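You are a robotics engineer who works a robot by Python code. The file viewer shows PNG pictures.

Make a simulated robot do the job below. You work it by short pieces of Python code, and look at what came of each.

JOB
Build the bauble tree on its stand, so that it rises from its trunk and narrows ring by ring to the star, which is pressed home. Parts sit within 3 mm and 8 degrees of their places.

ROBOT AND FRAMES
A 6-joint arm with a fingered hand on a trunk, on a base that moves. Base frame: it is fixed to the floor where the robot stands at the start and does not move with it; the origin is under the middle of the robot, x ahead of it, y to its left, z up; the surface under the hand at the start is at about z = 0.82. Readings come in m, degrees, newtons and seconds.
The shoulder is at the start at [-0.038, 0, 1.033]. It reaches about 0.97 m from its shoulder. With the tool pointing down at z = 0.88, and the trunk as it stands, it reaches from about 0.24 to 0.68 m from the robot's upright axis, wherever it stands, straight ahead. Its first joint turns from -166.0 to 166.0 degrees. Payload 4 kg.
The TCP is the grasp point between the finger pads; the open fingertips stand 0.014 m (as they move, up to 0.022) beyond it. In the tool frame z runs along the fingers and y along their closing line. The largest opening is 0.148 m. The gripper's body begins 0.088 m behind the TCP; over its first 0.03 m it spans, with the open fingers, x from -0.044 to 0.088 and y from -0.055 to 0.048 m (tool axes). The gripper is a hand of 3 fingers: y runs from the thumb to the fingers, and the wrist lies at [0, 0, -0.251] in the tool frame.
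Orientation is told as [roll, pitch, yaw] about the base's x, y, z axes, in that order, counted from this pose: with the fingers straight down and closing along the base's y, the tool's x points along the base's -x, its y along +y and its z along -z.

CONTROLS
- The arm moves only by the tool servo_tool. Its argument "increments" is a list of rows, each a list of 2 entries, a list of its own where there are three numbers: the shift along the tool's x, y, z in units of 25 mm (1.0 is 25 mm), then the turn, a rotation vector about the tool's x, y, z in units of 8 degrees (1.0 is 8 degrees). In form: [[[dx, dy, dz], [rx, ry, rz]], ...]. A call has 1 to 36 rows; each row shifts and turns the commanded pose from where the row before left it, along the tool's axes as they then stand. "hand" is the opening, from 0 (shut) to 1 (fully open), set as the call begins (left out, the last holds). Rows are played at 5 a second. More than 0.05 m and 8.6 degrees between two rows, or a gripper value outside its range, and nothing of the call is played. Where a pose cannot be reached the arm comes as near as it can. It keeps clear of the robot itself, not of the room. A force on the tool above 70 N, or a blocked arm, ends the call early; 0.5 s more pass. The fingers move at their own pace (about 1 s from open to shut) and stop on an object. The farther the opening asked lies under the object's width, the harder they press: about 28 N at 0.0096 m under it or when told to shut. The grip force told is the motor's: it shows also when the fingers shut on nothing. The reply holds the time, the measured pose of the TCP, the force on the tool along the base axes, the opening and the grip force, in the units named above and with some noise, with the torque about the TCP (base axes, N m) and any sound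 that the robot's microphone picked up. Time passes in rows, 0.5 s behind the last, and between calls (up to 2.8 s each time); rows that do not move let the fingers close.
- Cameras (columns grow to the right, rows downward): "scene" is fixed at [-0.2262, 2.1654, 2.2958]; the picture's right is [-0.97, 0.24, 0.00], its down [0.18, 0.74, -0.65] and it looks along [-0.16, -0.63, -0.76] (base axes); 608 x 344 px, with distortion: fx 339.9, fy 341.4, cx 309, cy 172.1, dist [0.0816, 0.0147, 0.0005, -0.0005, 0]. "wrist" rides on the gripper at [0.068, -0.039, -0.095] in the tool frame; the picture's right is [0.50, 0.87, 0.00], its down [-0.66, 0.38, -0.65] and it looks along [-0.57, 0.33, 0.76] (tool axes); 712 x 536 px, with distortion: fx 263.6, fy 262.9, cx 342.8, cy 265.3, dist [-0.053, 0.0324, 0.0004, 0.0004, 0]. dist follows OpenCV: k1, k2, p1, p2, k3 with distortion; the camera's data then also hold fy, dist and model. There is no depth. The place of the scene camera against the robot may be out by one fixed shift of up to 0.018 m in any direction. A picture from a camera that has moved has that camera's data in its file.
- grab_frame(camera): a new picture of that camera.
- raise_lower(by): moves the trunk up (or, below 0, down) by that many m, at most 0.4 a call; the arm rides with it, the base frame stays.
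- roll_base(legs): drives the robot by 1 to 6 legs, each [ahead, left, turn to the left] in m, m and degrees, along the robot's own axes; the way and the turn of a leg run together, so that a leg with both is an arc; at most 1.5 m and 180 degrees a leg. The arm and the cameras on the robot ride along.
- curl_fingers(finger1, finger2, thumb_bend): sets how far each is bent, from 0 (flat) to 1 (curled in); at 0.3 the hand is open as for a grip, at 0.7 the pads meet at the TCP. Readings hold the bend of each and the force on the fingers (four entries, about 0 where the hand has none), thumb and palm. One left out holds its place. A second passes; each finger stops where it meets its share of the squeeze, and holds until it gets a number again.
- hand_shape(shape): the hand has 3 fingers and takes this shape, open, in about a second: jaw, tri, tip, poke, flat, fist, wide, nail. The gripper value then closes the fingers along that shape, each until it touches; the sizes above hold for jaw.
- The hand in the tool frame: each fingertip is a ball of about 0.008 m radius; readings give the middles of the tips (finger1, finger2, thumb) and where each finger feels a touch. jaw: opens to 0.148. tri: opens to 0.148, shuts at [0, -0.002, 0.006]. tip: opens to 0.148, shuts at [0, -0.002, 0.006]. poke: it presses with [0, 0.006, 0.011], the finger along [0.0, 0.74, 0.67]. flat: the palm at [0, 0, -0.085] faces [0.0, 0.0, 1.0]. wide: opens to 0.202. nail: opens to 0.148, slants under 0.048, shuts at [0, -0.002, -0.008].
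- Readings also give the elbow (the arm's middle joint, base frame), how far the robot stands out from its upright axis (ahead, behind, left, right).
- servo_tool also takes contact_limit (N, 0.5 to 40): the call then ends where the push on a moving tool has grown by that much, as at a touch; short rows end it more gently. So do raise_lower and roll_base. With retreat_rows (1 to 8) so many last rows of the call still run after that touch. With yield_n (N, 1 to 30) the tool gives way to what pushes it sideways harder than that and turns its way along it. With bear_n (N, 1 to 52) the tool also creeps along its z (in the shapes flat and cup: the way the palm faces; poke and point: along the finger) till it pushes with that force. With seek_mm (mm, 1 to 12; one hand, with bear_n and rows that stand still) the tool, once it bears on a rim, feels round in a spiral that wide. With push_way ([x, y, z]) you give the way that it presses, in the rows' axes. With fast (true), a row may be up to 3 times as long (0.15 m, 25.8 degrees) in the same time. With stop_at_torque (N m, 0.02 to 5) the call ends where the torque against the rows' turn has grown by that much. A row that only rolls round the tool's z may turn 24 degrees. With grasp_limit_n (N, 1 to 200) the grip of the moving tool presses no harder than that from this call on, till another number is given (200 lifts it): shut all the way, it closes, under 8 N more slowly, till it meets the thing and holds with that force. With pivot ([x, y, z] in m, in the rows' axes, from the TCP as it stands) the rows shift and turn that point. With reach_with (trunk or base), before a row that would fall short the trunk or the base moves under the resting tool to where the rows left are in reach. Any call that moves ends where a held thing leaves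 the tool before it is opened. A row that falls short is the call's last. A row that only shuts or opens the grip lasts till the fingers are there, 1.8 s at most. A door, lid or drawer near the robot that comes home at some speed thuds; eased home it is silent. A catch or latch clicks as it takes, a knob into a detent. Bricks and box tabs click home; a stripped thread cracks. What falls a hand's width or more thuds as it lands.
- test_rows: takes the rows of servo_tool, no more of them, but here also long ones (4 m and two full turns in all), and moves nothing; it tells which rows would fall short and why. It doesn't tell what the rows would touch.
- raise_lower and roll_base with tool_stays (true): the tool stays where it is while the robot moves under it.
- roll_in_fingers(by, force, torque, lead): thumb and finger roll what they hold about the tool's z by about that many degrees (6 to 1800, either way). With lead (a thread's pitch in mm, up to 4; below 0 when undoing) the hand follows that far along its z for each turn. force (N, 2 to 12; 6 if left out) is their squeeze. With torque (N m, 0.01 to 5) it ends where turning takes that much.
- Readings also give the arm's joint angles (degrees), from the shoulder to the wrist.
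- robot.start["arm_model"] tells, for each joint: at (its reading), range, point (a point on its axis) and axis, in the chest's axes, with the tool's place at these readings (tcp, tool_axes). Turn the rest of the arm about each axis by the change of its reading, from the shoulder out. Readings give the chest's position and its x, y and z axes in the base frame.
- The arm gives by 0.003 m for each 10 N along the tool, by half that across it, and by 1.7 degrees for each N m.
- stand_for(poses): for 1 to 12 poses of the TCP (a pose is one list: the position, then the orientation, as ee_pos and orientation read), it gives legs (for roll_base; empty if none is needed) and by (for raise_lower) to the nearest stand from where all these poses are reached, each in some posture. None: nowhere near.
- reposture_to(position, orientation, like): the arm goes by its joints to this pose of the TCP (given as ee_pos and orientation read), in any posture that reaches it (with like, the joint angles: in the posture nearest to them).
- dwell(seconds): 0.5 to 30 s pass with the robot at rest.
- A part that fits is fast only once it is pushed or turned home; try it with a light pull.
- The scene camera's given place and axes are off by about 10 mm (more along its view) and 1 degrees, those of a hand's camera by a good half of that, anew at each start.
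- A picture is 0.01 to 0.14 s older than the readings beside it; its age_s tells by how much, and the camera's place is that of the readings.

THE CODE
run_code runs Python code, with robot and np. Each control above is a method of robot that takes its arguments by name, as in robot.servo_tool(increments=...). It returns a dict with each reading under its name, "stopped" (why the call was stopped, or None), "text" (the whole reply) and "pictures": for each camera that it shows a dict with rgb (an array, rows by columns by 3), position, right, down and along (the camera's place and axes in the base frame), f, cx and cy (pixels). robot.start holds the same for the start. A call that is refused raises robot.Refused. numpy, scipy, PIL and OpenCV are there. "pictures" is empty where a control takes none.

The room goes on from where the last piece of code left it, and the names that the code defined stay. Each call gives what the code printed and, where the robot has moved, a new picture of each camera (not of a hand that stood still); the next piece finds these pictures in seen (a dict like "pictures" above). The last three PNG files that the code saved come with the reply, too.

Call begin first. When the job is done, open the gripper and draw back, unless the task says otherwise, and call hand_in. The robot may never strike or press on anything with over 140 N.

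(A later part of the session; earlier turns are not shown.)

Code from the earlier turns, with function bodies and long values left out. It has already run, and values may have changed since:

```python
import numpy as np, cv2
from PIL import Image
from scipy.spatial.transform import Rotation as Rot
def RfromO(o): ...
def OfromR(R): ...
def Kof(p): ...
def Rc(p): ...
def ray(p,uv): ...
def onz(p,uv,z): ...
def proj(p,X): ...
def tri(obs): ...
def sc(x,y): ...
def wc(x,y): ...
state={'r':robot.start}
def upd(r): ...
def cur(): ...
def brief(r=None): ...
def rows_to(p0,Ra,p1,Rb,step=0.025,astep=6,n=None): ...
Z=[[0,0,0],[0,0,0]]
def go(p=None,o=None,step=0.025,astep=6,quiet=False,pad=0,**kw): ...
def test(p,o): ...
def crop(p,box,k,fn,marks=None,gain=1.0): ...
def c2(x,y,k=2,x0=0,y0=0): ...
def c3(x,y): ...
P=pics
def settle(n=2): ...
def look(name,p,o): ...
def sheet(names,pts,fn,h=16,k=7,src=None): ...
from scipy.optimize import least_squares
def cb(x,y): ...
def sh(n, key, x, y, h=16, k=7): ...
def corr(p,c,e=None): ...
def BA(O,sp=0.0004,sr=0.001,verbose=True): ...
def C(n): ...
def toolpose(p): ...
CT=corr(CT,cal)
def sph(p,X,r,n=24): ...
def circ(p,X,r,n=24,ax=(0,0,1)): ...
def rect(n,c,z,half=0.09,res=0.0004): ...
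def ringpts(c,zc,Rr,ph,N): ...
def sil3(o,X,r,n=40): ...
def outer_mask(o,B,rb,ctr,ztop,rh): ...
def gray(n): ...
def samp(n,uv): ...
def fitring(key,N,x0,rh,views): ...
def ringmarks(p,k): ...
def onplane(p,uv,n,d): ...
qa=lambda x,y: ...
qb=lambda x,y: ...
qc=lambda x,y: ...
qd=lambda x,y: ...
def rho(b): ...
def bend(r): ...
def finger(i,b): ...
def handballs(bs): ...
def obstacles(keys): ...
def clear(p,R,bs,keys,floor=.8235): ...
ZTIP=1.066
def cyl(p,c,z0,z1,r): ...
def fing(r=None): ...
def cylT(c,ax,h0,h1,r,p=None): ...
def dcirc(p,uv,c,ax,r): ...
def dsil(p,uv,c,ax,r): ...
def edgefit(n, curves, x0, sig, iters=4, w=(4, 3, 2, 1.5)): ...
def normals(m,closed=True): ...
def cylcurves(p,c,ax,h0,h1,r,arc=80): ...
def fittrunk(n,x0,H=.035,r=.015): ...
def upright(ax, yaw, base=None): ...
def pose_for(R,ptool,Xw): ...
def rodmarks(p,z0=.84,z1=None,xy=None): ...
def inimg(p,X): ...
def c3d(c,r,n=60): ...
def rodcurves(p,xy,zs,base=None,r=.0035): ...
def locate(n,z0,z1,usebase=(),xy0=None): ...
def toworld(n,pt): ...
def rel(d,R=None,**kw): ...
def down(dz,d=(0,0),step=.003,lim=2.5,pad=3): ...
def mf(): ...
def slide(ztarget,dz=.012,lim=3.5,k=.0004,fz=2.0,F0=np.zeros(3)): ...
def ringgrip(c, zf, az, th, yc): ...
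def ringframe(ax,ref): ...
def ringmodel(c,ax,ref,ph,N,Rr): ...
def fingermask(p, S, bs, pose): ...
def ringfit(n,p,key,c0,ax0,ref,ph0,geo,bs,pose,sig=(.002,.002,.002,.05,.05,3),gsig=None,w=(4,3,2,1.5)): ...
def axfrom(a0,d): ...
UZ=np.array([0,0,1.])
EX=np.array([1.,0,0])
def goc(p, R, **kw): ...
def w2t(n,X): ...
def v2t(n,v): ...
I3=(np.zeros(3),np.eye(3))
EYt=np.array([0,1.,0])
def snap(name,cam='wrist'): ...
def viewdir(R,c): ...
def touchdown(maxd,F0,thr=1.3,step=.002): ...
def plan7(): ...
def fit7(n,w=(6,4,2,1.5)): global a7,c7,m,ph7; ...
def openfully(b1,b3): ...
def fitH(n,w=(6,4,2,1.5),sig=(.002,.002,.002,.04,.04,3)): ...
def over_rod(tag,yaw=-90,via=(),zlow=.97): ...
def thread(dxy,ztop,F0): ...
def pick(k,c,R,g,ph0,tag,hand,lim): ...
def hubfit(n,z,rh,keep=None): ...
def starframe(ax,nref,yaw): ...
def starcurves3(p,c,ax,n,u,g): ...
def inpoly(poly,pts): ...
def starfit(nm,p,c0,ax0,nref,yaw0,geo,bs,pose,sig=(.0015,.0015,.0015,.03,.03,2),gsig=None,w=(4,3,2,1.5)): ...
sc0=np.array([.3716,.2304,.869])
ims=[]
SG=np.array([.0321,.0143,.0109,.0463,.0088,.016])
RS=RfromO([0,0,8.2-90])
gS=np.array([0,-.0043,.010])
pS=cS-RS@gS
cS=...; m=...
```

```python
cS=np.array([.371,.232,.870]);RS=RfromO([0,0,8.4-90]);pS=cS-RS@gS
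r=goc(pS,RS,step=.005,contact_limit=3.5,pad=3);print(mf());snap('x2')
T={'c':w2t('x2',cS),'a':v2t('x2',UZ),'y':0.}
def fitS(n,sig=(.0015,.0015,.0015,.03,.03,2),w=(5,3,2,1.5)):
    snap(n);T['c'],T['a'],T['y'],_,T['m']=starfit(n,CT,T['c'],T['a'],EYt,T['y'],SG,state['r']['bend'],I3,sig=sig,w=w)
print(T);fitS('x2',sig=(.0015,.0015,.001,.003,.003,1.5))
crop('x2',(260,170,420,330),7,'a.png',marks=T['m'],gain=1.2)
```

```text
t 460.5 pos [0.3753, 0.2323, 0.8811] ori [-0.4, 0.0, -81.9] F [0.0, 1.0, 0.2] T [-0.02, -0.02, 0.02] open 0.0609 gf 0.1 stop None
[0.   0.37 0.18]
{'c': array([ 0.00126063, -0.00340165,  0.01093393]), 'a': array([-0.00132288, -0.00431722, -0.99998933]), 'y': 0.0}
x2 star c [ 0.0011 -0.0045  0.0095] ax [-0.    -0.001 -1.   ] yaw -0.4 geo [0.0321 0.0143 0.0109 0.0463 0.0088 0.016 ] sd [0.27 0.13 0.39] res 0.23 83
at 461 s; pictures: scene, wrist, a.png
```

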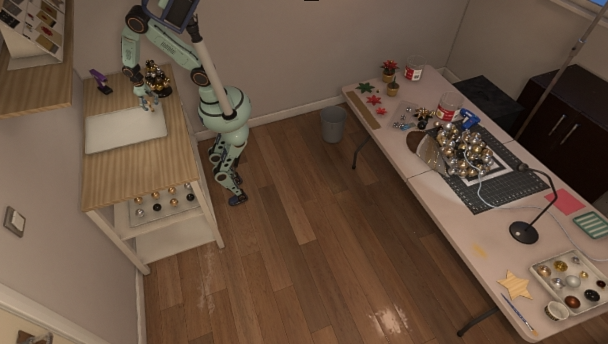

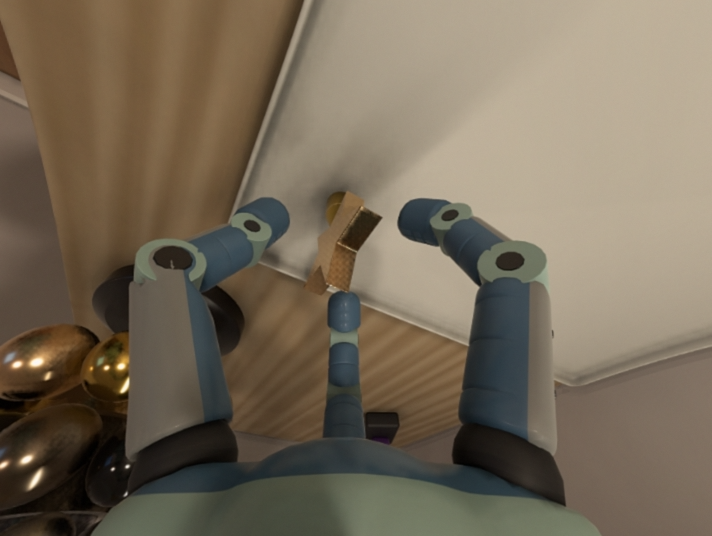

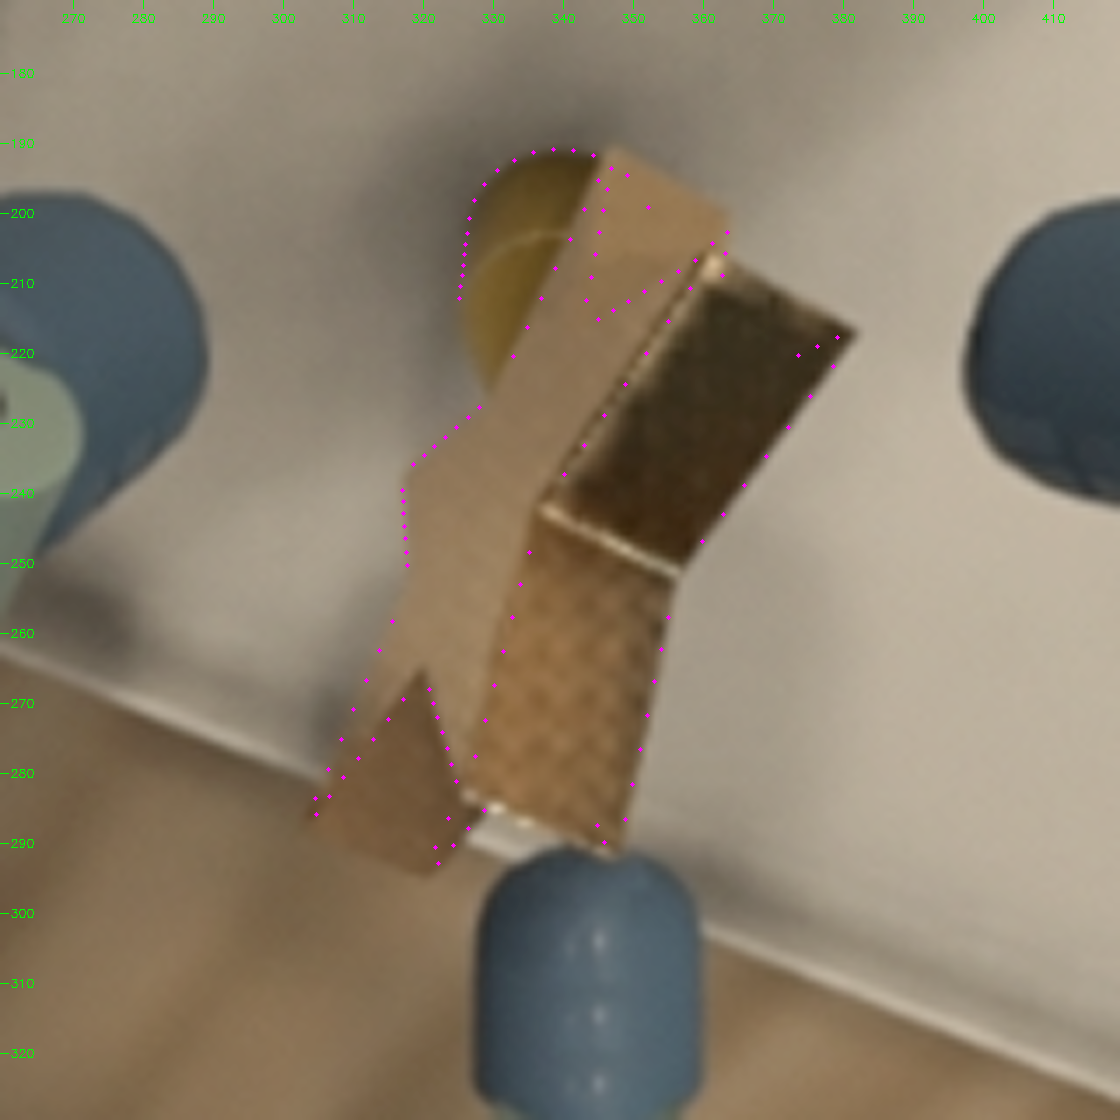

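```python
p,R=cur();rel(R@np.array([.0008,0,0]),pad=2,quiet=True,hand=.22);fing();fitS('x3',sig=(.0015,.0015,.001,.003,.003,1.5))
upd(robot.servo_tool(increments=[Z]*6,hand=.03,grasp_limit_n=7));fing();print(mf());fitS('x4')
rel([0,0,.012],step=.003,pad=4);fing();print(mf());fitS('x5')
crop('x5',(260,170,420,330),7,'a.png',marks=T['m'],gain=1.2)
```

```text
bend [0.61, 0.61, 0.62] tips [[0.0207, 0.0122, 0.0064], [-0.0213, 0.012, 0.0053], [-0.0004, -0.0244, 0.0062]] ff [0.0, 0.0, 0.0, 0.0, 0.0, 0.0] gf 0.1 {}
x3 star c [-0.0007 -0.0039  0.0093] ax [ 0.001 -0.004 -1.   ] yaw -0.5 geo [0.0321 0.0143 0.0109 0.0463 0.0088 0.016 ] sd [0.36 0.16 0.55] res 0.28 77
bend [0.67, 0.67, 0.66] tips [[0.011, 0.0081, 0.005], [-0.0117, 0.007, 0.0054], [0.0, -0.0158, 0.0057]] ff [4.3, 4.2, 0.0, 0.0, 8.6, 0.1] gf 7.1 {'touch': [[0.0106, 0.0019, 0.0046], [-0.012, 0.0025, 0.0048], [0.0, -0.0101, 0.0053]]}
[-0.11 -0.02  0.15]
x4 star c [-0.0136  0.0007  0.0259] ax [-0.122 -0.007 -0.993] yaw 0.5 geo [0.0321 0.0143 0.0109 0.0463 0.0088 0.016 ] sd [0.64 0.29 1.  ] res 0.41 64
t 465.6 pos [0.3747, 0.2339, 0.8913] ori [-0.4, 0.0, -81.9] F [-0.1, 0.9, 0.1] T [0.0, 0.01, 0.01] open 0.0148 gf 6.4 stop None
bend [0.67, 0.67, 0.66] tips [[0.012, 0.0072, 0.0046], [-0.0117, 0.007, 0.0054], [0.0, -0.0158, 0.0057]] ff [4.5, 4.5, 0.1, 0.1, 9.0, 0.1] gf 6.4 {'touch': [[0.0117, 0.0007, 0.0061], [-0.0114, 0.0017, 0.0056], [-0.0002, -0.0112, 0.0057]]}
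[ 0.02  0.23 -0.09]
x5 star c [-0.0243  0.004   0.0385] ax [-0.247 -0.016 -0.969] yaw 2.7 geo [0.0321 0.0143 0.0109 0.0463 0.0088 0.016 ] sd [0.72 0.35 1.25] res 0.36 49
at 466 s; pictures: scene, wrist, a.png
```

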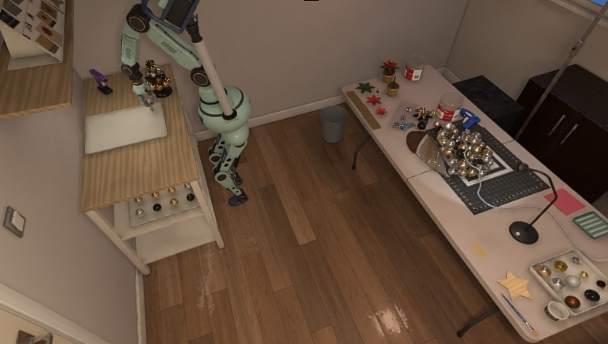

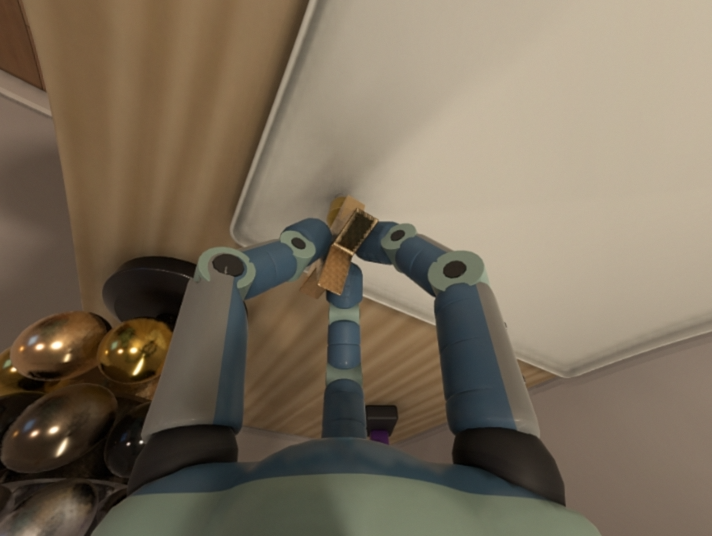

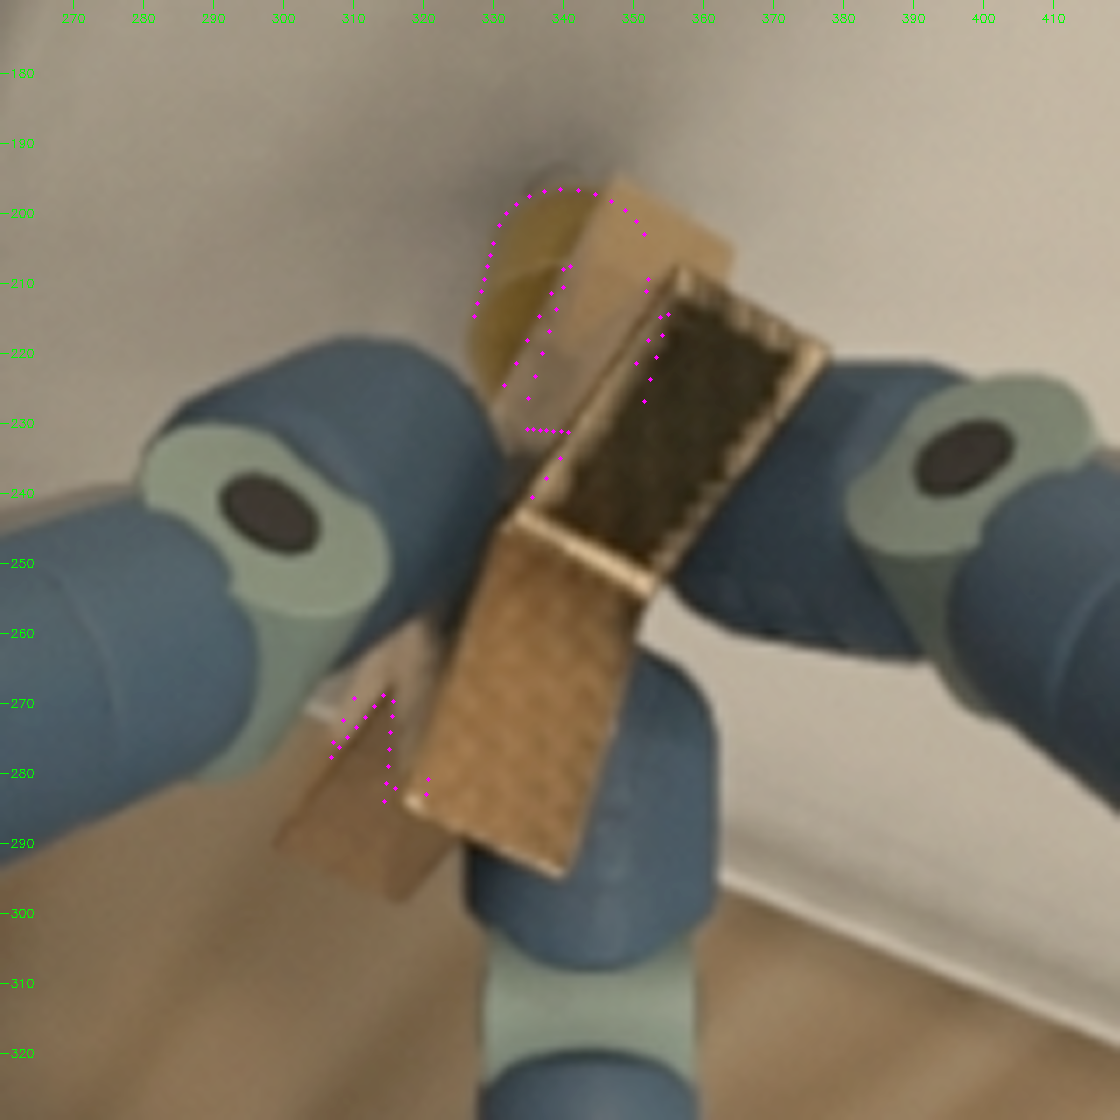

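```python
def sv(deg,r,side): 
    a=np.radians(deg);return np.array([r*np.cos(a),side*SG[2]/2,r*np.sin(a)])  # (tool-x-ish, normal, up)
CORN=dict(am=sv(18,SG[0],-1),ap=sv(18,SG[0],1),sm=sv(54,SG[1],-1),sp=sv(54,SG[1],1),tm=sv(90,SG[0],-1),tp=sv(90,SG[0],1),bm=sv(162,SG[0],-1),bp=sv(162,SG[0],1),lm=sv(-54,SG[0],-1),lp=sv(-54,SG[0],1))
def starpts(x,keys): 
    R=Rot.from_rotvec(x[3:]).as_matrix()@np.diag([1,1,-1.]);return x[:3]+np.array([CORN[k] for k in keys])@R.T,R
def starpnp(d,x0=(0,-.004,.0095,0,0,0),zsig=.001):
    ks=list(d);uv=np.array([d[k] for k in ks]);x0=np.array(x0)
    s=least_squares(lambda x:np.r_[(proj(CT,starpts(x,ks)[0])-uv).ravel()/.4,(x[:3]-x0[:3])/[.001,.002,zsig]],x0,x_scale=[.001]*3+[.02]*3)
    R=starpts(s.x,ks)[1];ax=R[:,2];print('c',s.x[:3].round(4),'ax',ax.round(3),'n',R[:,1].round(3),'bottom',(s.x[:3]-ax*SG[3]).round(4),'res',np.abs(s.fun[:-3]*.4).max().round(2));return s.x,ax
k7=lambda x,y:c2(x,y,7,260,170)
starpnp(dict(am=k7(712,252),ap=k7(858,332),sm=k7(538,507),sp=k7(680,574),tm=k7(460,793),tp=k7(623,857),bm=k7(303,830),bp=k7(432,880),lm=k7(610,145),lp=k7(730,212)))
xS,aS=starpnp(dict(am=k7(682,265),ap=k7(832,347),sm=k7(513,512),sp=k7(655,590),tm=k7(403,803),tp=k7(567,880),bm=k7(270,847),bp=k7(400,903),lm=k7(617,174),lp=k7(735,245)))
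def starmarks(x):
    pts,R=starpts(x,list(CORN));ax=R[:,2];return np.vstack([proj(CT,pts),circ(CT,x[:3]-ax*SG[3],SG[4],ax=ax)])
crop('x5',(260,170,420,330),7,'a.png',marks=starmarks(xS),gain=1.2)
```

```text
c [-0.0001 -0.0037  0.0115] ax [-0.    -0.003 -1.   ] n [ 0.002  1.    -0.003] bottom [-0.0001 -0.0036  0.0578] res 1.02
c [-0.0009 -0.0048  0.0091] ax [ 0.008 -0.08  -0.997] n [-0.006  0.997 -0.08 ] bottom [-0.0013 -0.0011  0.0552] res 1.53
at 466 s; pictures: a.png
```

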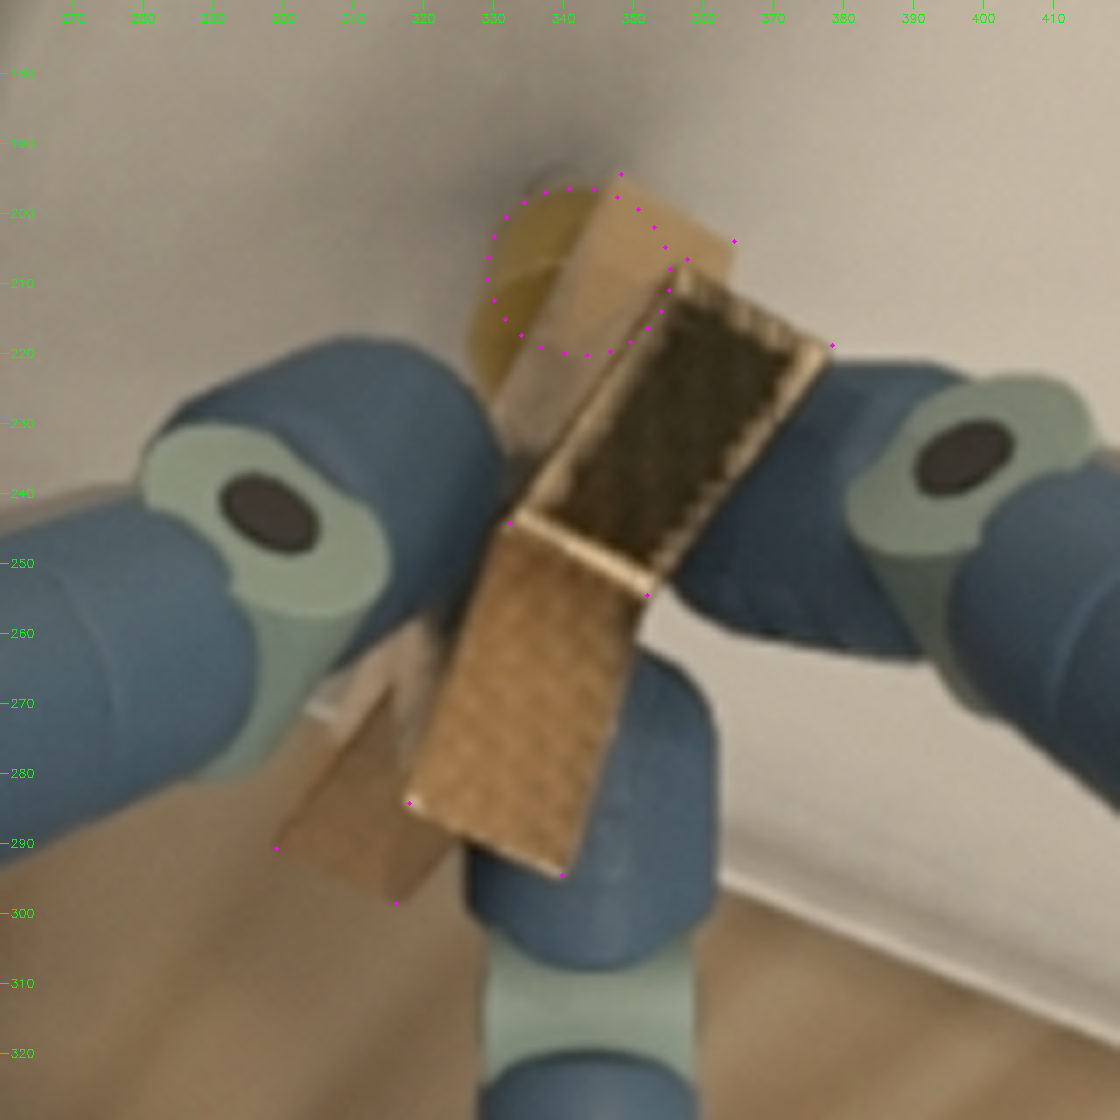

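```python
upd(robot.servo_tool(increments=[Z]*5,hand=0.0,grasp_limit_n=15));fing();snap('x6')
rel([0,0,.10],step=.015,quiet=True)
RR=upright(aS,-82,[0,0]);print(OfromR(RR))
go([0.335,0.19,1.08],RR,step=.018,quiet=True);go([0.325,0.15,1.145],RR,step=.018,pad=2);fing();snap('x7')
a=crop('x6',(280,170,400,320),6,None,marks=starmarks(xS),gain=1.2);b=crop('x7',(280,170,400,320),6,None,marks=starmarks(xS),gain=1.2);Image.fromarray(np.hstack([a,b])).save('a.png')
```

```text
bend [0.68, 0.68, 0.66] tips [[0.0108, 0.0068, 0.0056], [-0.0107, 0.007, 0.005], [0.0, -0.0158, 0.0057]] ff [9.4, 9.6, 0.0, 0.0, 18.3, 0.1] gf 14.7 {'touch': [[0.0112, 0.001, 0.0069], [-0.0123, 0.0012, 0.0068], [-0.0002, -0.0114, 0.0064]]}
[ -4.61389656   0.44928962 -82.0181    ]
t 471.9 pos [0.3248, 0.1494, 1.1436] ori [-4.7, 0.4, -82.1] F [-1.1, -0.1, -0.9] T [0.02, -0.04, 0.0] open 0.0154 gf 14.7 stop None
bend [0.68, 0.68, 0.65] tips [[0.0106, 0.0064, 0.0048], [-0.0112, 0.0057, 0.0048], [0.0, -0.0158, 0.0057]] ff [9.7, 10.4, 0.0, 0.0, 19.1, 0.1] gf 14.7 {'touch': [[0.0105, 0.0007, 0.006], [-0.0116, 0.0009, 0.0074], [-0.0001, -0.011, 0.0054]]}
at 472 s; pictures: scene, wrist, a.png
```

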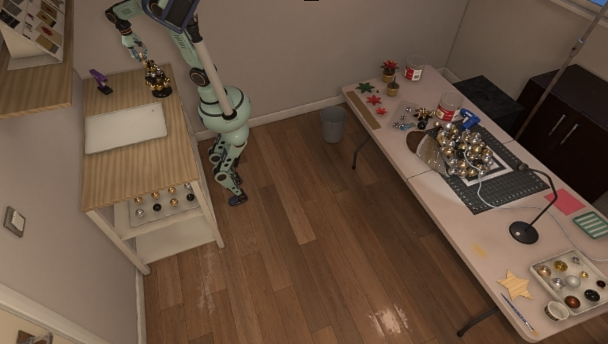

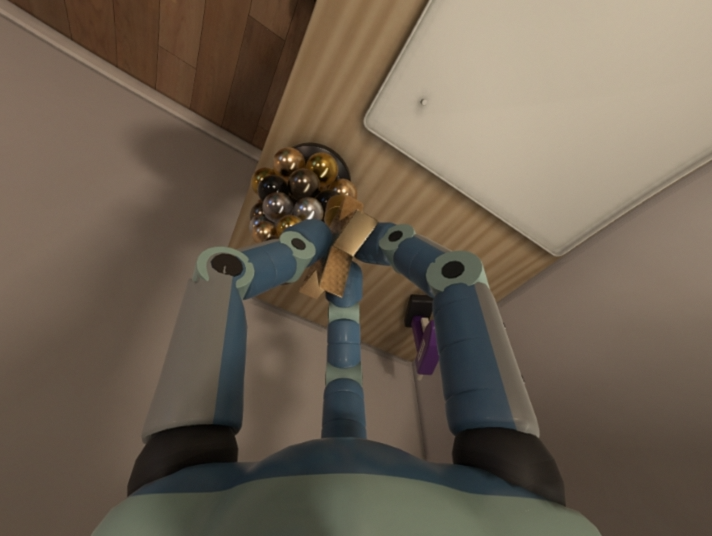

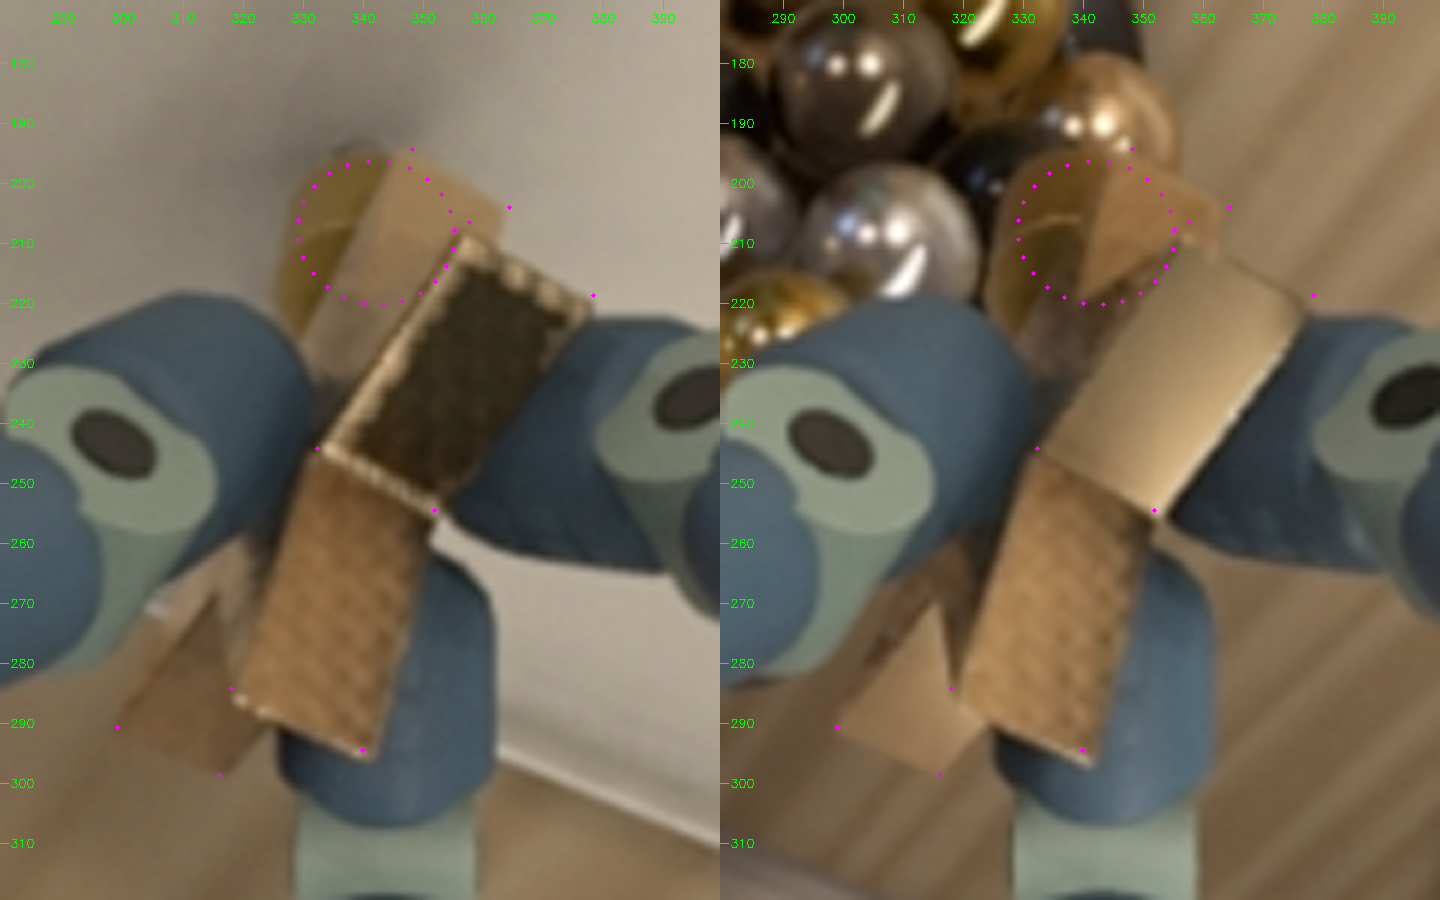

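```python
k6=lambda x,y:c2(x-720,y,6,280,170)
xS,aS=starpnp(dict(am=k6(1183,237),ap=k6(1308,308),sm=k6(1037,452),sp=k6(1156,520),tm=k6(955,705),tp=k6(1091,767),bm=k6(832,722),bp=k6(937,772),lm=k6(1113,148),lp=k6(1222,205)),x0=xS)
ROD=np.array([0.3198,0.0358])
RR=upright(aS,-82,[0,0]);bS=xS[:3]-aS*SG[3]
go(pose_for(RR,bS,np.r_[ROD,ZTIP+.022]),RR,step=.015,pad=2);snap('y1');print(state['r']['elbow'],toworld('y1',bS))
crop('y1',(280,140,400,310),7,'a.png',marks=np.vstack([starmarks(xS),rodmarks(C('y1'),z0=1.05),circ(C('y1'),np.r_[ROD,1.053],.0101)]),gain=1.4)
```

```text
c [-0.0017 -0.005   0.0093] ax [-0.011 -0.038 -0.999] n [-0.011  0.999 -0.038] bottom [-0.0012 -0.0032  0.0556] res 1.11
t 474.0 pos [0.3245, 0.0386, 1.1456] ori [-2.2, -0.5, -82.1] F [0.0, -0.2, 0.0] T [0.01, 0.01, 0.0] open 0.0154 gf 14.9 stop None
[0.1044, 0.2878, 1.4856] [0.31959785 0.03436638 1.08959172]
at 474 s; pictures: scene, wrist, a.png
```

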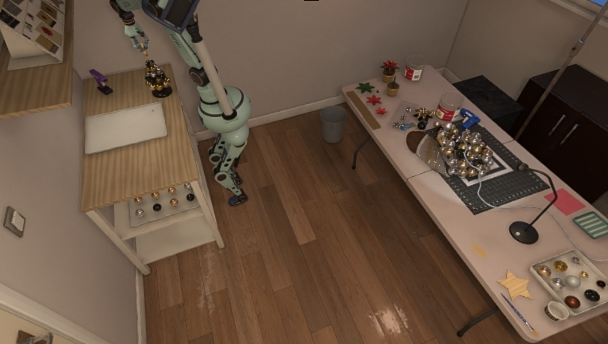

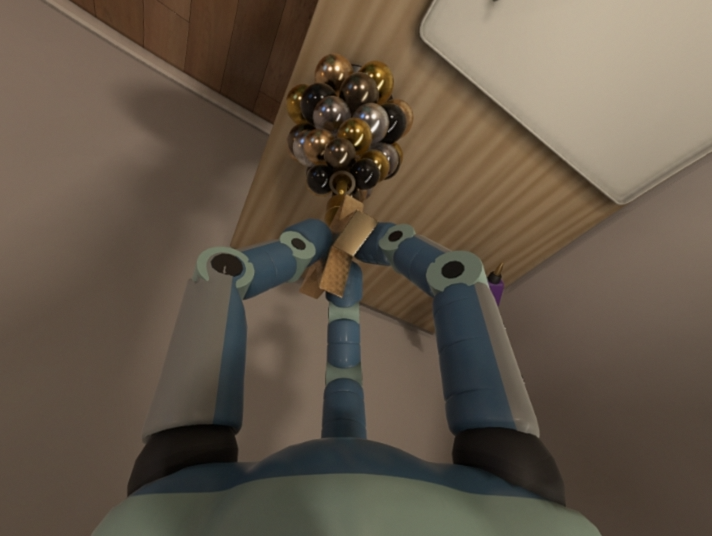

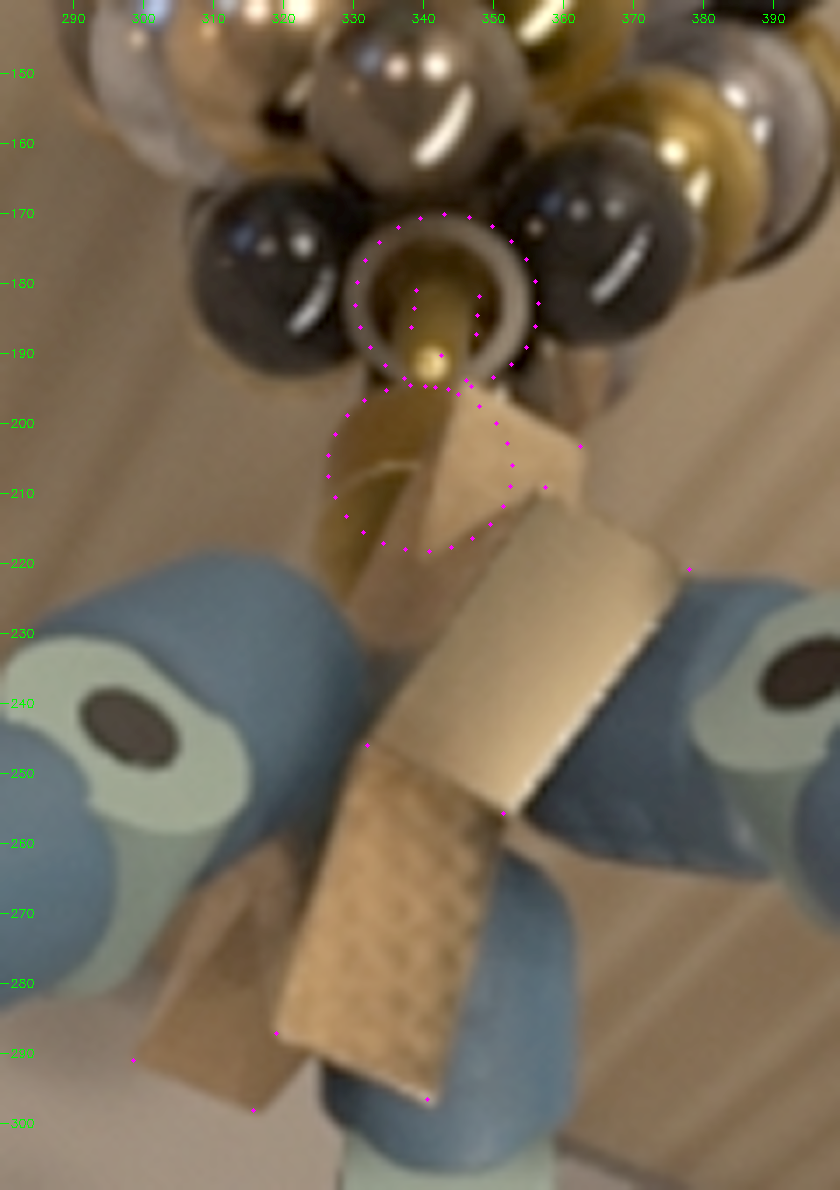

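```python
hx=hubfit('y1',1.053,.0101,lambda m:m[:,1]<191);print(onz(C('y1'),(341.2,191.3),ZTIP-.001))
tgt=(hx[:2]+onz(C('y1'),(341.2,191.3),ZTIP-.001)[:2])/2
bw=toworld('y1',bS);d=tgt-bw[:2];print(d*1000)
rel(np.r_[d,-(bw[2]-ZTIP-.004)],step=.004,pad=3,contact_limit=3.5);snap('y2');print(toworld('y2',bS),mf())
hx=hubfit('y2',1.053,.0101,lambda m:m[:,1]<197);print((hx[:2]-toworld('y2',bS)[:2])*1000)
crop('y2',(290,160,390,260),10,'a.png',marks=np.vstack([starmarks(xS),circ(C('y2'),hx,.0101)]),gain=1.4)
```

```text
hub [0.3188 0.0352 1.0533] [0.17 0.25 0.75] 0.12
[0.31976277 0.0340958  1.065     ]
[-0.30114894  0.2629977 ]
t 475.8 pos [0.3247, 0.0376, 1.1256] ori [-2.2, -0.6, -82.1] F [-0.6, -0.4, -0.6] T [0.01, 0.03, 0.01] open 0.0154 gf 15.0 stop None
[0.3187587  0.0339698  1.07000269] [ 0.   -0.22 -0.05]
hub [0.3182 0.0351 1.0532] [0.16 0.25 0.68] 0.14
[-0.55640966  1.11620464]
at 476 s; pictures: scene, wrist, a.png
```

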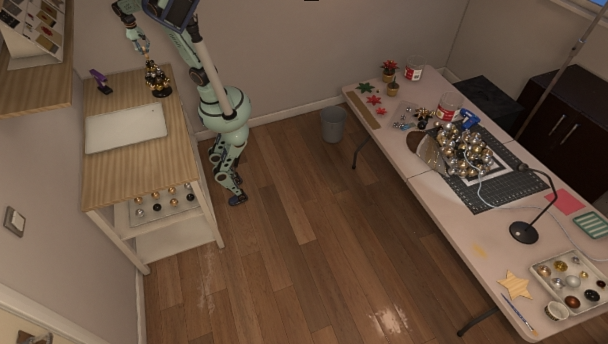

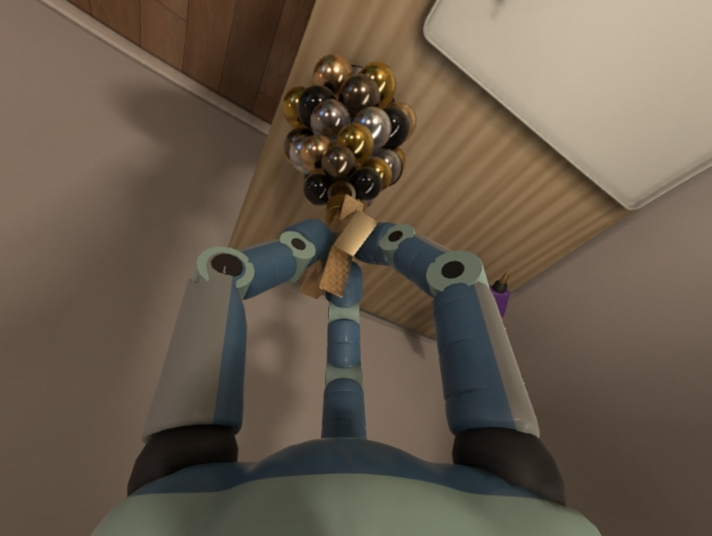

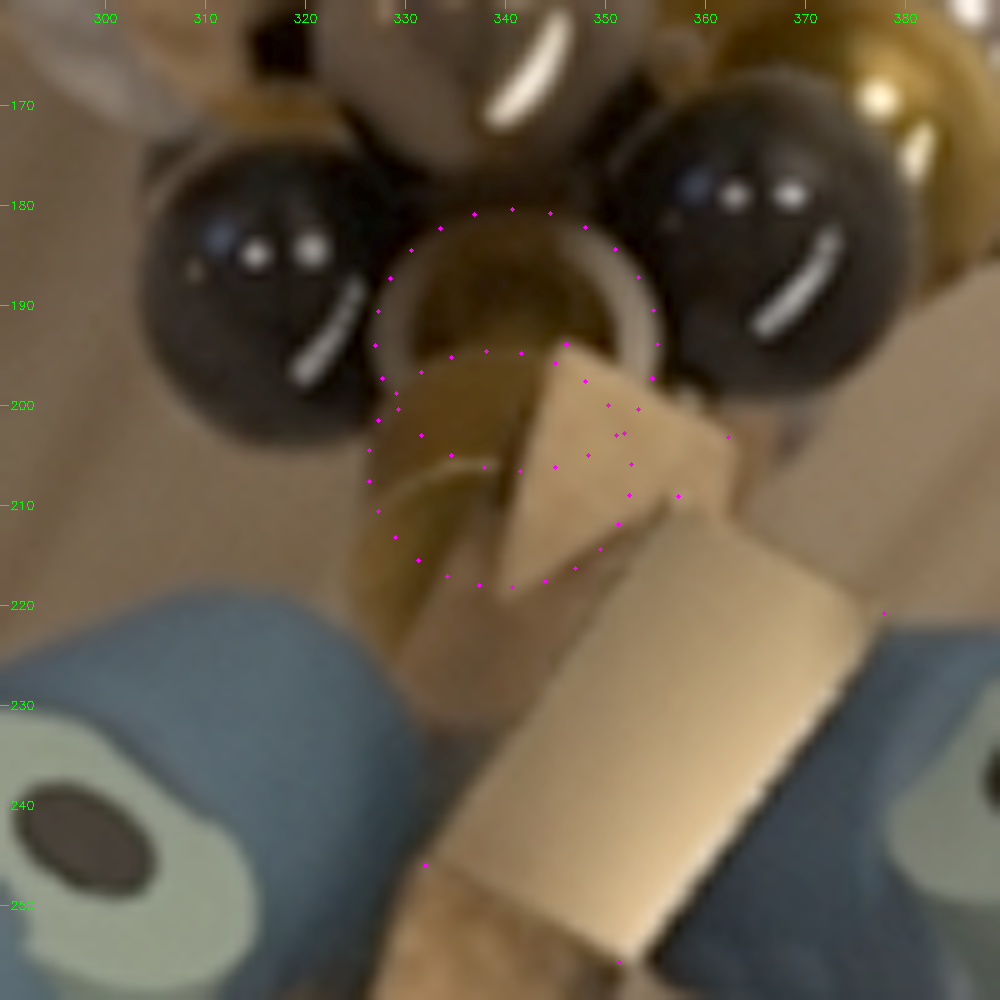

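```python
KNOWN=set(state['r'].keys())
def extra(r): return {k:v for k,v in r.items() if k not in KNOWN}
for i in range(10):
    r=down(.002,(-.0002,.0005) if i==0 else (0,0),step=.002,lim=6,pad=4);print('    ',extra(r),[l for l in r['text'].split('\n') if 'sound' in l or 'click' in l])
    if r['stopped']: settle(4)
    if np.linalg.norm(mf())>3: break
snap('y3');print(toworld('y3',bS),mf());fing()
crop('y3',(280,160,400,310),7,'a.png',marks=np.vstack([starmarks(xS)]),gain=1.4)
```

```text
z [0.3263, 0.0392, 1.1235] [-2.2, -0.6, -82.1] F [-0.4, 0.5, -0.4] mean [-0.33, 0.13, 0.14] stop None ff [9.6, 10.6, 0.0, 0.0, 19.0, 0.1]
     {} []
z [0.324, 0.0402, 1.122] [-2.2, -0.6, -82.1] F [0.2, -1.0, 0.2] mean [-0.22, 0.2, -0.35] stop None ff [9.6, 10.6, 0.0, 0.1, 19.1, 0.0]
     {} []
z [0.3239, 0.0392, 1.1195] [-2.2, -0.6, -82.1] F [0.5, -0.2, 0.0] mean [0.19, 0.02, -0.13] stop None ff [9.6, 10.6, 0.1, 0.1, 19.2, 0.1]
     {} []
z [0.3239, 0.0394, 1.1172] [-2.2, -0.6, -82.1] F [0.0, 0.4, -0.3] mean [-0.44, 0.27, -0.11] stop None ff [9.5, 10.6, 0.0, 0.0, 19.1, 0.1]
     {} []
z [0.3248, 0.0408, 1.1155] [-2.2, -0.8, -82.2] F [0.1, -1.1, 0.1] mean [0.03, -0.72, 0.28] stop None ff [9.4, 10.6, 0.1, 0.1, 19.2, 0.0]
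     {} []
z [0.3253, 0.0381, 1.1129] [-2.2, -0.8, -82.2] F [-0.4, -0.7, -0.2] mean [0.0, -0.72, 0.23] stop None ff [9.4, 10.8, 0.1, 0.1, 19.2, 0.0]
     {} []
z [0.3246, 0.0391, 1.1125] [-2.2, -0.7, -82.1] F [-0.3, 0.3, 0.2] mean [0.16, -0.56, -0.34] stop None ff [9.6, 10.9, 0.1, 0.0, 19.1, 0.0]
     {} []
z [0.3248, 0.0397, 1.1097] [-2.2, -0.7, -82.1] F [0.0, -0.4, 0.2] mean [-0.1, -0.39, 0.31] stop None ff [9.4, 11.0, 0.0, 0.0, 19.0, 0.1]
     {} []
z [0.3244, 0.0399, 1.108] [-2.2, -0.7, -82.1] F [1.1, -2.8, 3.1] mean [0.88, -2.07, 2.14] stop None ff [10.4, 10.9, 0.0, 0.0, 19.1, 0.0]
     {'heard': 'snap'} []
[0.31961509 0.03497162 1.05276499] [ 0.88 -2.07  2.14]
bend [0.68, 0.68, 0.65] tips [[0.0099, 0.0058, 0.0052], [-0.0112, 0.0057, 0.0048], [0.0, -0.0158, 0.0057]] ff [10.4, 10.9, 0.0, 0.0, 19.1, 0.0] gf 15.2 {'touch': [[0.0104, 0.0014, 0.0067], [-0.011, 0.0014, 0.0068], [0.0002, -0.0115, 0.0063]]}
at 487 s; pictures: scene, wrist, a.png
```

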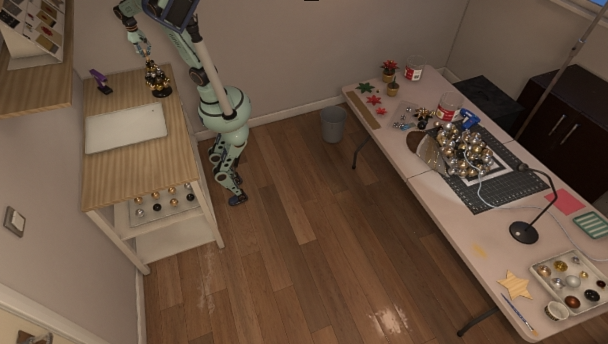

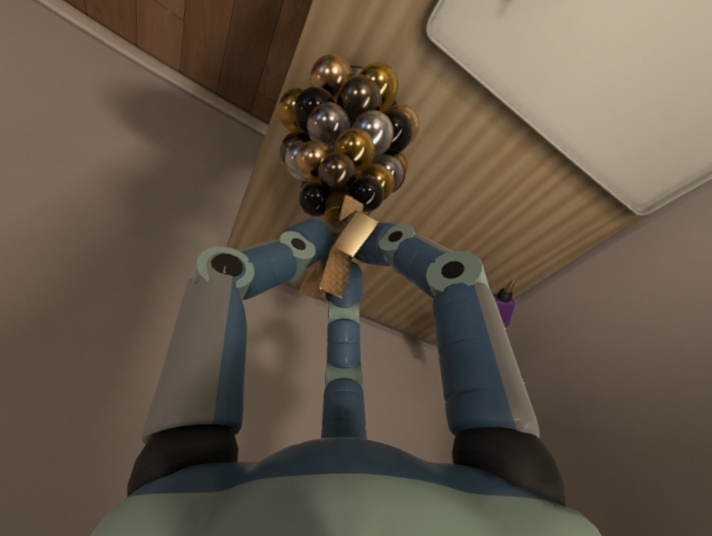

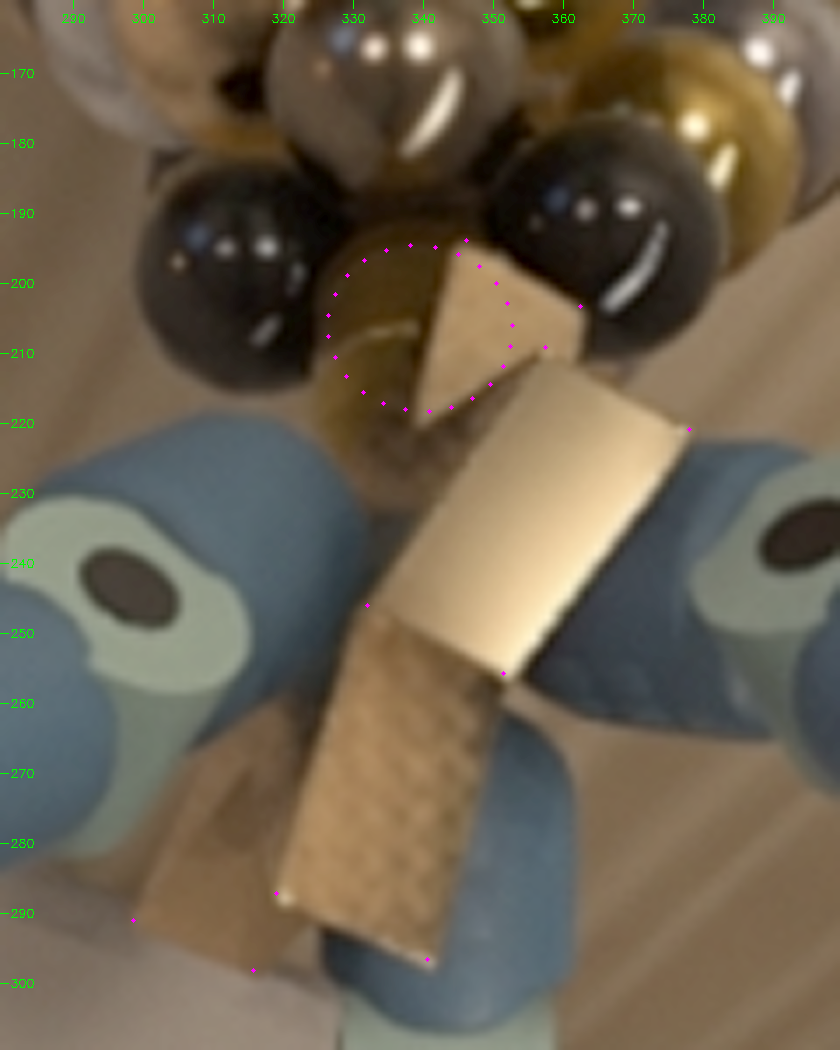

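```python
print(state['r']['text'].split('\n')[-3:])
for i in range(4):
    F=mf();r=down(.0008,np.clip(F[:2]*.0002,-.0005,.0005),step=.001,lim=12,pad=4);print('    ',extra(r))
    if mf()[2]>7: break
snap('y4');print('pressed',toworld('y4',bS))
for i in range(10):
    F=mf();r=down(-.0007,np.clip(F[:2]*.0002,-.0005,.0005),step=.001,lim=12,pad=4);print('    ',extra(r))
    if mf()[2]<-2.2: break
snap('y5');print('pulled',toworld('y5',bS));fing()
```

```text
['chest position: [-0.0461, 0.3554, 1.1388]', 'chest axes: [[0.9833, 0.1349, -0.1223], [-0.1359, 0.9907, 0.0002], [0.1212, 0.0165, 0.9925]]', 'heard: snap']
z [0.3247, 0.0395, 1.1078] [-2.2, -0.7, -82.1] F [1.8, -1.1, 3.0] mean [1.12, -2.01, 3.02] stop None ff [10.4, 10.8, 0.1, 0.1, 19.2, 0.0]
     {}
z [0.3249, 0.0382, 1.1072] [-2.2, -0.7, -82.1] F [0.8, -0.7, 4.7] mean [0.55, -1.43, 4.78] stop None ff [10.6, 10.6, 0.0, 0.1, 19.8, 0.1]
     {}
z [0.3249, 0.038, 1.1071] [-2.2, -0.8, -82.0] F [0.1, -0.6, 6.4] mean [0.63, -1.18, 7.09] stop None ff [10.6, 10.7, 0.0, 0.0, 20.1, 0.0]
     {}
pressed [0.31942823 0.03725593 1.0518743 ]
z [0.3249, 0.038, 1.1071] [-2.2, -0.8, -82.2] F [0.4, -0.6, 5.4] mean [0.35, -0.68, 4.93] stop None ff [10.4, 10.8, 0.0, 0.0, 20.1, 0.1]
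     {}
z [0.3249, 0.038, 1.1072] [-2.2, -0.8, -82.2] F [0.7, -1.3, 2.9] mean [0.24, -0.45, 3.29] stop None ff [10.2, 10.9, 0.0, 0.0, 19.9, 0.1]
     {}
z [0.3249, 0.038, 1.1072] [-2.2, -0.8, -82.2] F [1.1, 0.0, 3.3] mean [0.33, -0.7, 3.07] stop None ff [10.3, 10.7, 0.1, 0.0, 19.9, 0.1]
     {}
z [0.3249, 0.0379, 1.1073] [-2.2, -0.8, -82.2] F [0.4, -0.2, 0.4] mean [0.21, -0.34, 0.76] stop None ff [10.2, 11.0, 0.0, 0.0, 19.6, 0.1]
     {}
z [0.3252, 0.0378, 1.1076] [-2.2, -0.8, -82.2] F [-0.6, 0.3, 0.5] mean [-1.07, 0.33, -0.88] stop None ff [9.4, 9.3, 0.1, 0.0, 19.6, 0.0]
     {}
z [0.3251, 0.0378, 1.1077] [-2.2, -0.8, -82.2] F [-1.0, 0.0, -1.9] mean [-0.46, 0.24, -2.73] stop None ff [9.5, 9.2, 0.0, 0.1, 19.1, 0.0]
     {}
pulled [0.32027566 0.03393865 1.05225281]
bend [0.68, 0.68, 0.66] tips [[0.011, 0.0061, 0.0047], [-0.0112, 0.0057, 0.0048], [0.0, -0.0158, 0.0057]] ff [9.5, 9.2, 0.0, 0.1, 19.1, 0.0] gf 14.5 {'touch': [[0.0102, 0.0013, 0.0057], [-0.0116, 0.0005, 0.0066], [0.0004, -0.0112, 0.0063]]}
at 498 s; pictures: scene, wrist
```

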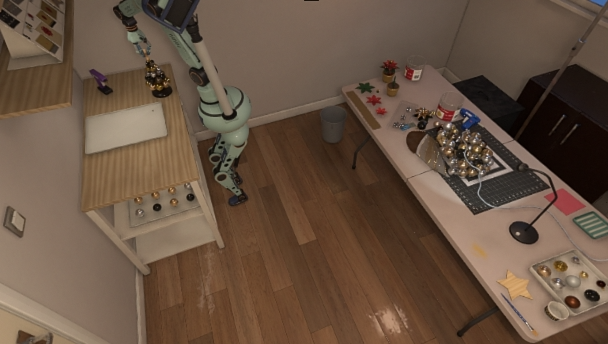

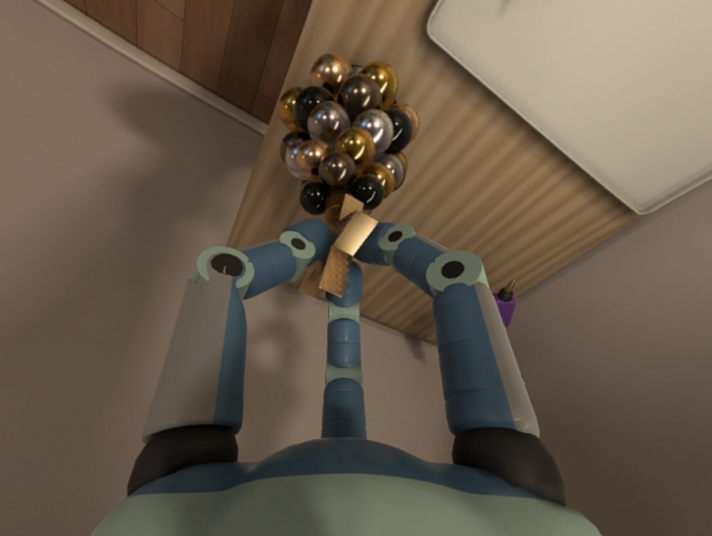

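```python
r=down(.001,step=.001,lim=12,pad=3)
r=upd(robot.servo_tool(increments=[Z]*6,hand=.5));fing();print(mf(),extra(r))
r=rel([0,0,.05],step=.008,contact_limit=4);print(extra(r))
go([0.31,0.20,1.15],[0,0,-100],step=.02,quiet=True)
go([0.34,0.24,1.03],[0,-20,-110],step=.02,quiet=True,hand=1.0)
OV=[0,-48,-100];print(test([0.36,0.19,0.97],OV))
look('z1',[0.36,0.19,0.97],OV)
def upview(n,fn,target,half=(.11,.17),res=.0003,marks=None):
    # the picture redrawn on the upright plane through the rod
    p=C(n);v=np.r_[ROD,0]-p['position'];v[2]=0;v/=np.linalg.norm(v);u=np.cross(v,UZ)
    gx=np.arange(-half[0],half[0],res);gz=np.arange(half[1],-half[1],-res);XX,ZZ=np.meshgrid(gx,gz)
    X=np.r_[ROD,target]+XX.reshape(-1,1)*u+ZZ.reshape(-1,1)*UZ;uv=proj(p,X).reshape(*XX.shape,2).astype(np.float32)
    im=cv2.remap(P[n]['rgb'],uv[...,0],uv[...,1],cv2.INTER_CUBIC);im=np.ascontiguousarray((255*(im/255.)**(1/1.4)).astype(np.uint8))
    for z in np.arange(.82,1.14,.02):
        y=int((target+half[1]-z)/res);cv2.line(im,(0,y),(10,y),(0,255,0),1);cv2.putText(im,'%.2f'%z,(12,y+4),0,.4,(0,255,0),1)
    if fn: Image.fromarray(im).save(fn)
    return im
upview('z1','a.png',.98);print(C('z1')['position'])
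```

```text
z [0.3251, 0.0378, 1.1076] [-2.2, -0.8, -82.2] F [-0.6, 0.1, -0.8] mean [-0.39, 0.28, -0.45] stop None ff [9.6, 9.5, 0.0, 0.0, 19.2, 0.1]
bend [0.5, 0.5, 0.5] tips [[0.0388, 0.0222, 0.0062], [-0.0385, 0.0233, 0.0059], [0.0007, -0.0445, 0.006]] ff [0.0, 0.1, 0.0, 0.0, 0.1, 0.0] gf 0.0 {}
[-0.09  0.03  0.18] {}
t 503.5 pos [0.3248, 0.0366, 1.1579] ori [-2.2, -0.8, -82.2] F [0.3, 0.3, 0.9] T [0.0, 0.02, -0.01] open 0.0737 gf 0.1 stop None
{}
every row is in reach
fingertips at the last pose, as now bent (base frame): [[0.408, 0.225, 0.914], [0.391, 0.132, 1.019], [0.279, 0.2, 0.966]]
z1 [0.3622, 0.1901, 0.9718] [0.3, -48.2, -100.3] [5.7, 24.5, 0.0, 123.2, -59.3, 57.0, 60.2]
[0.34048858 0.32068848 0.98261777]
at 509 s; pictures: scene, wrist, a.png
```

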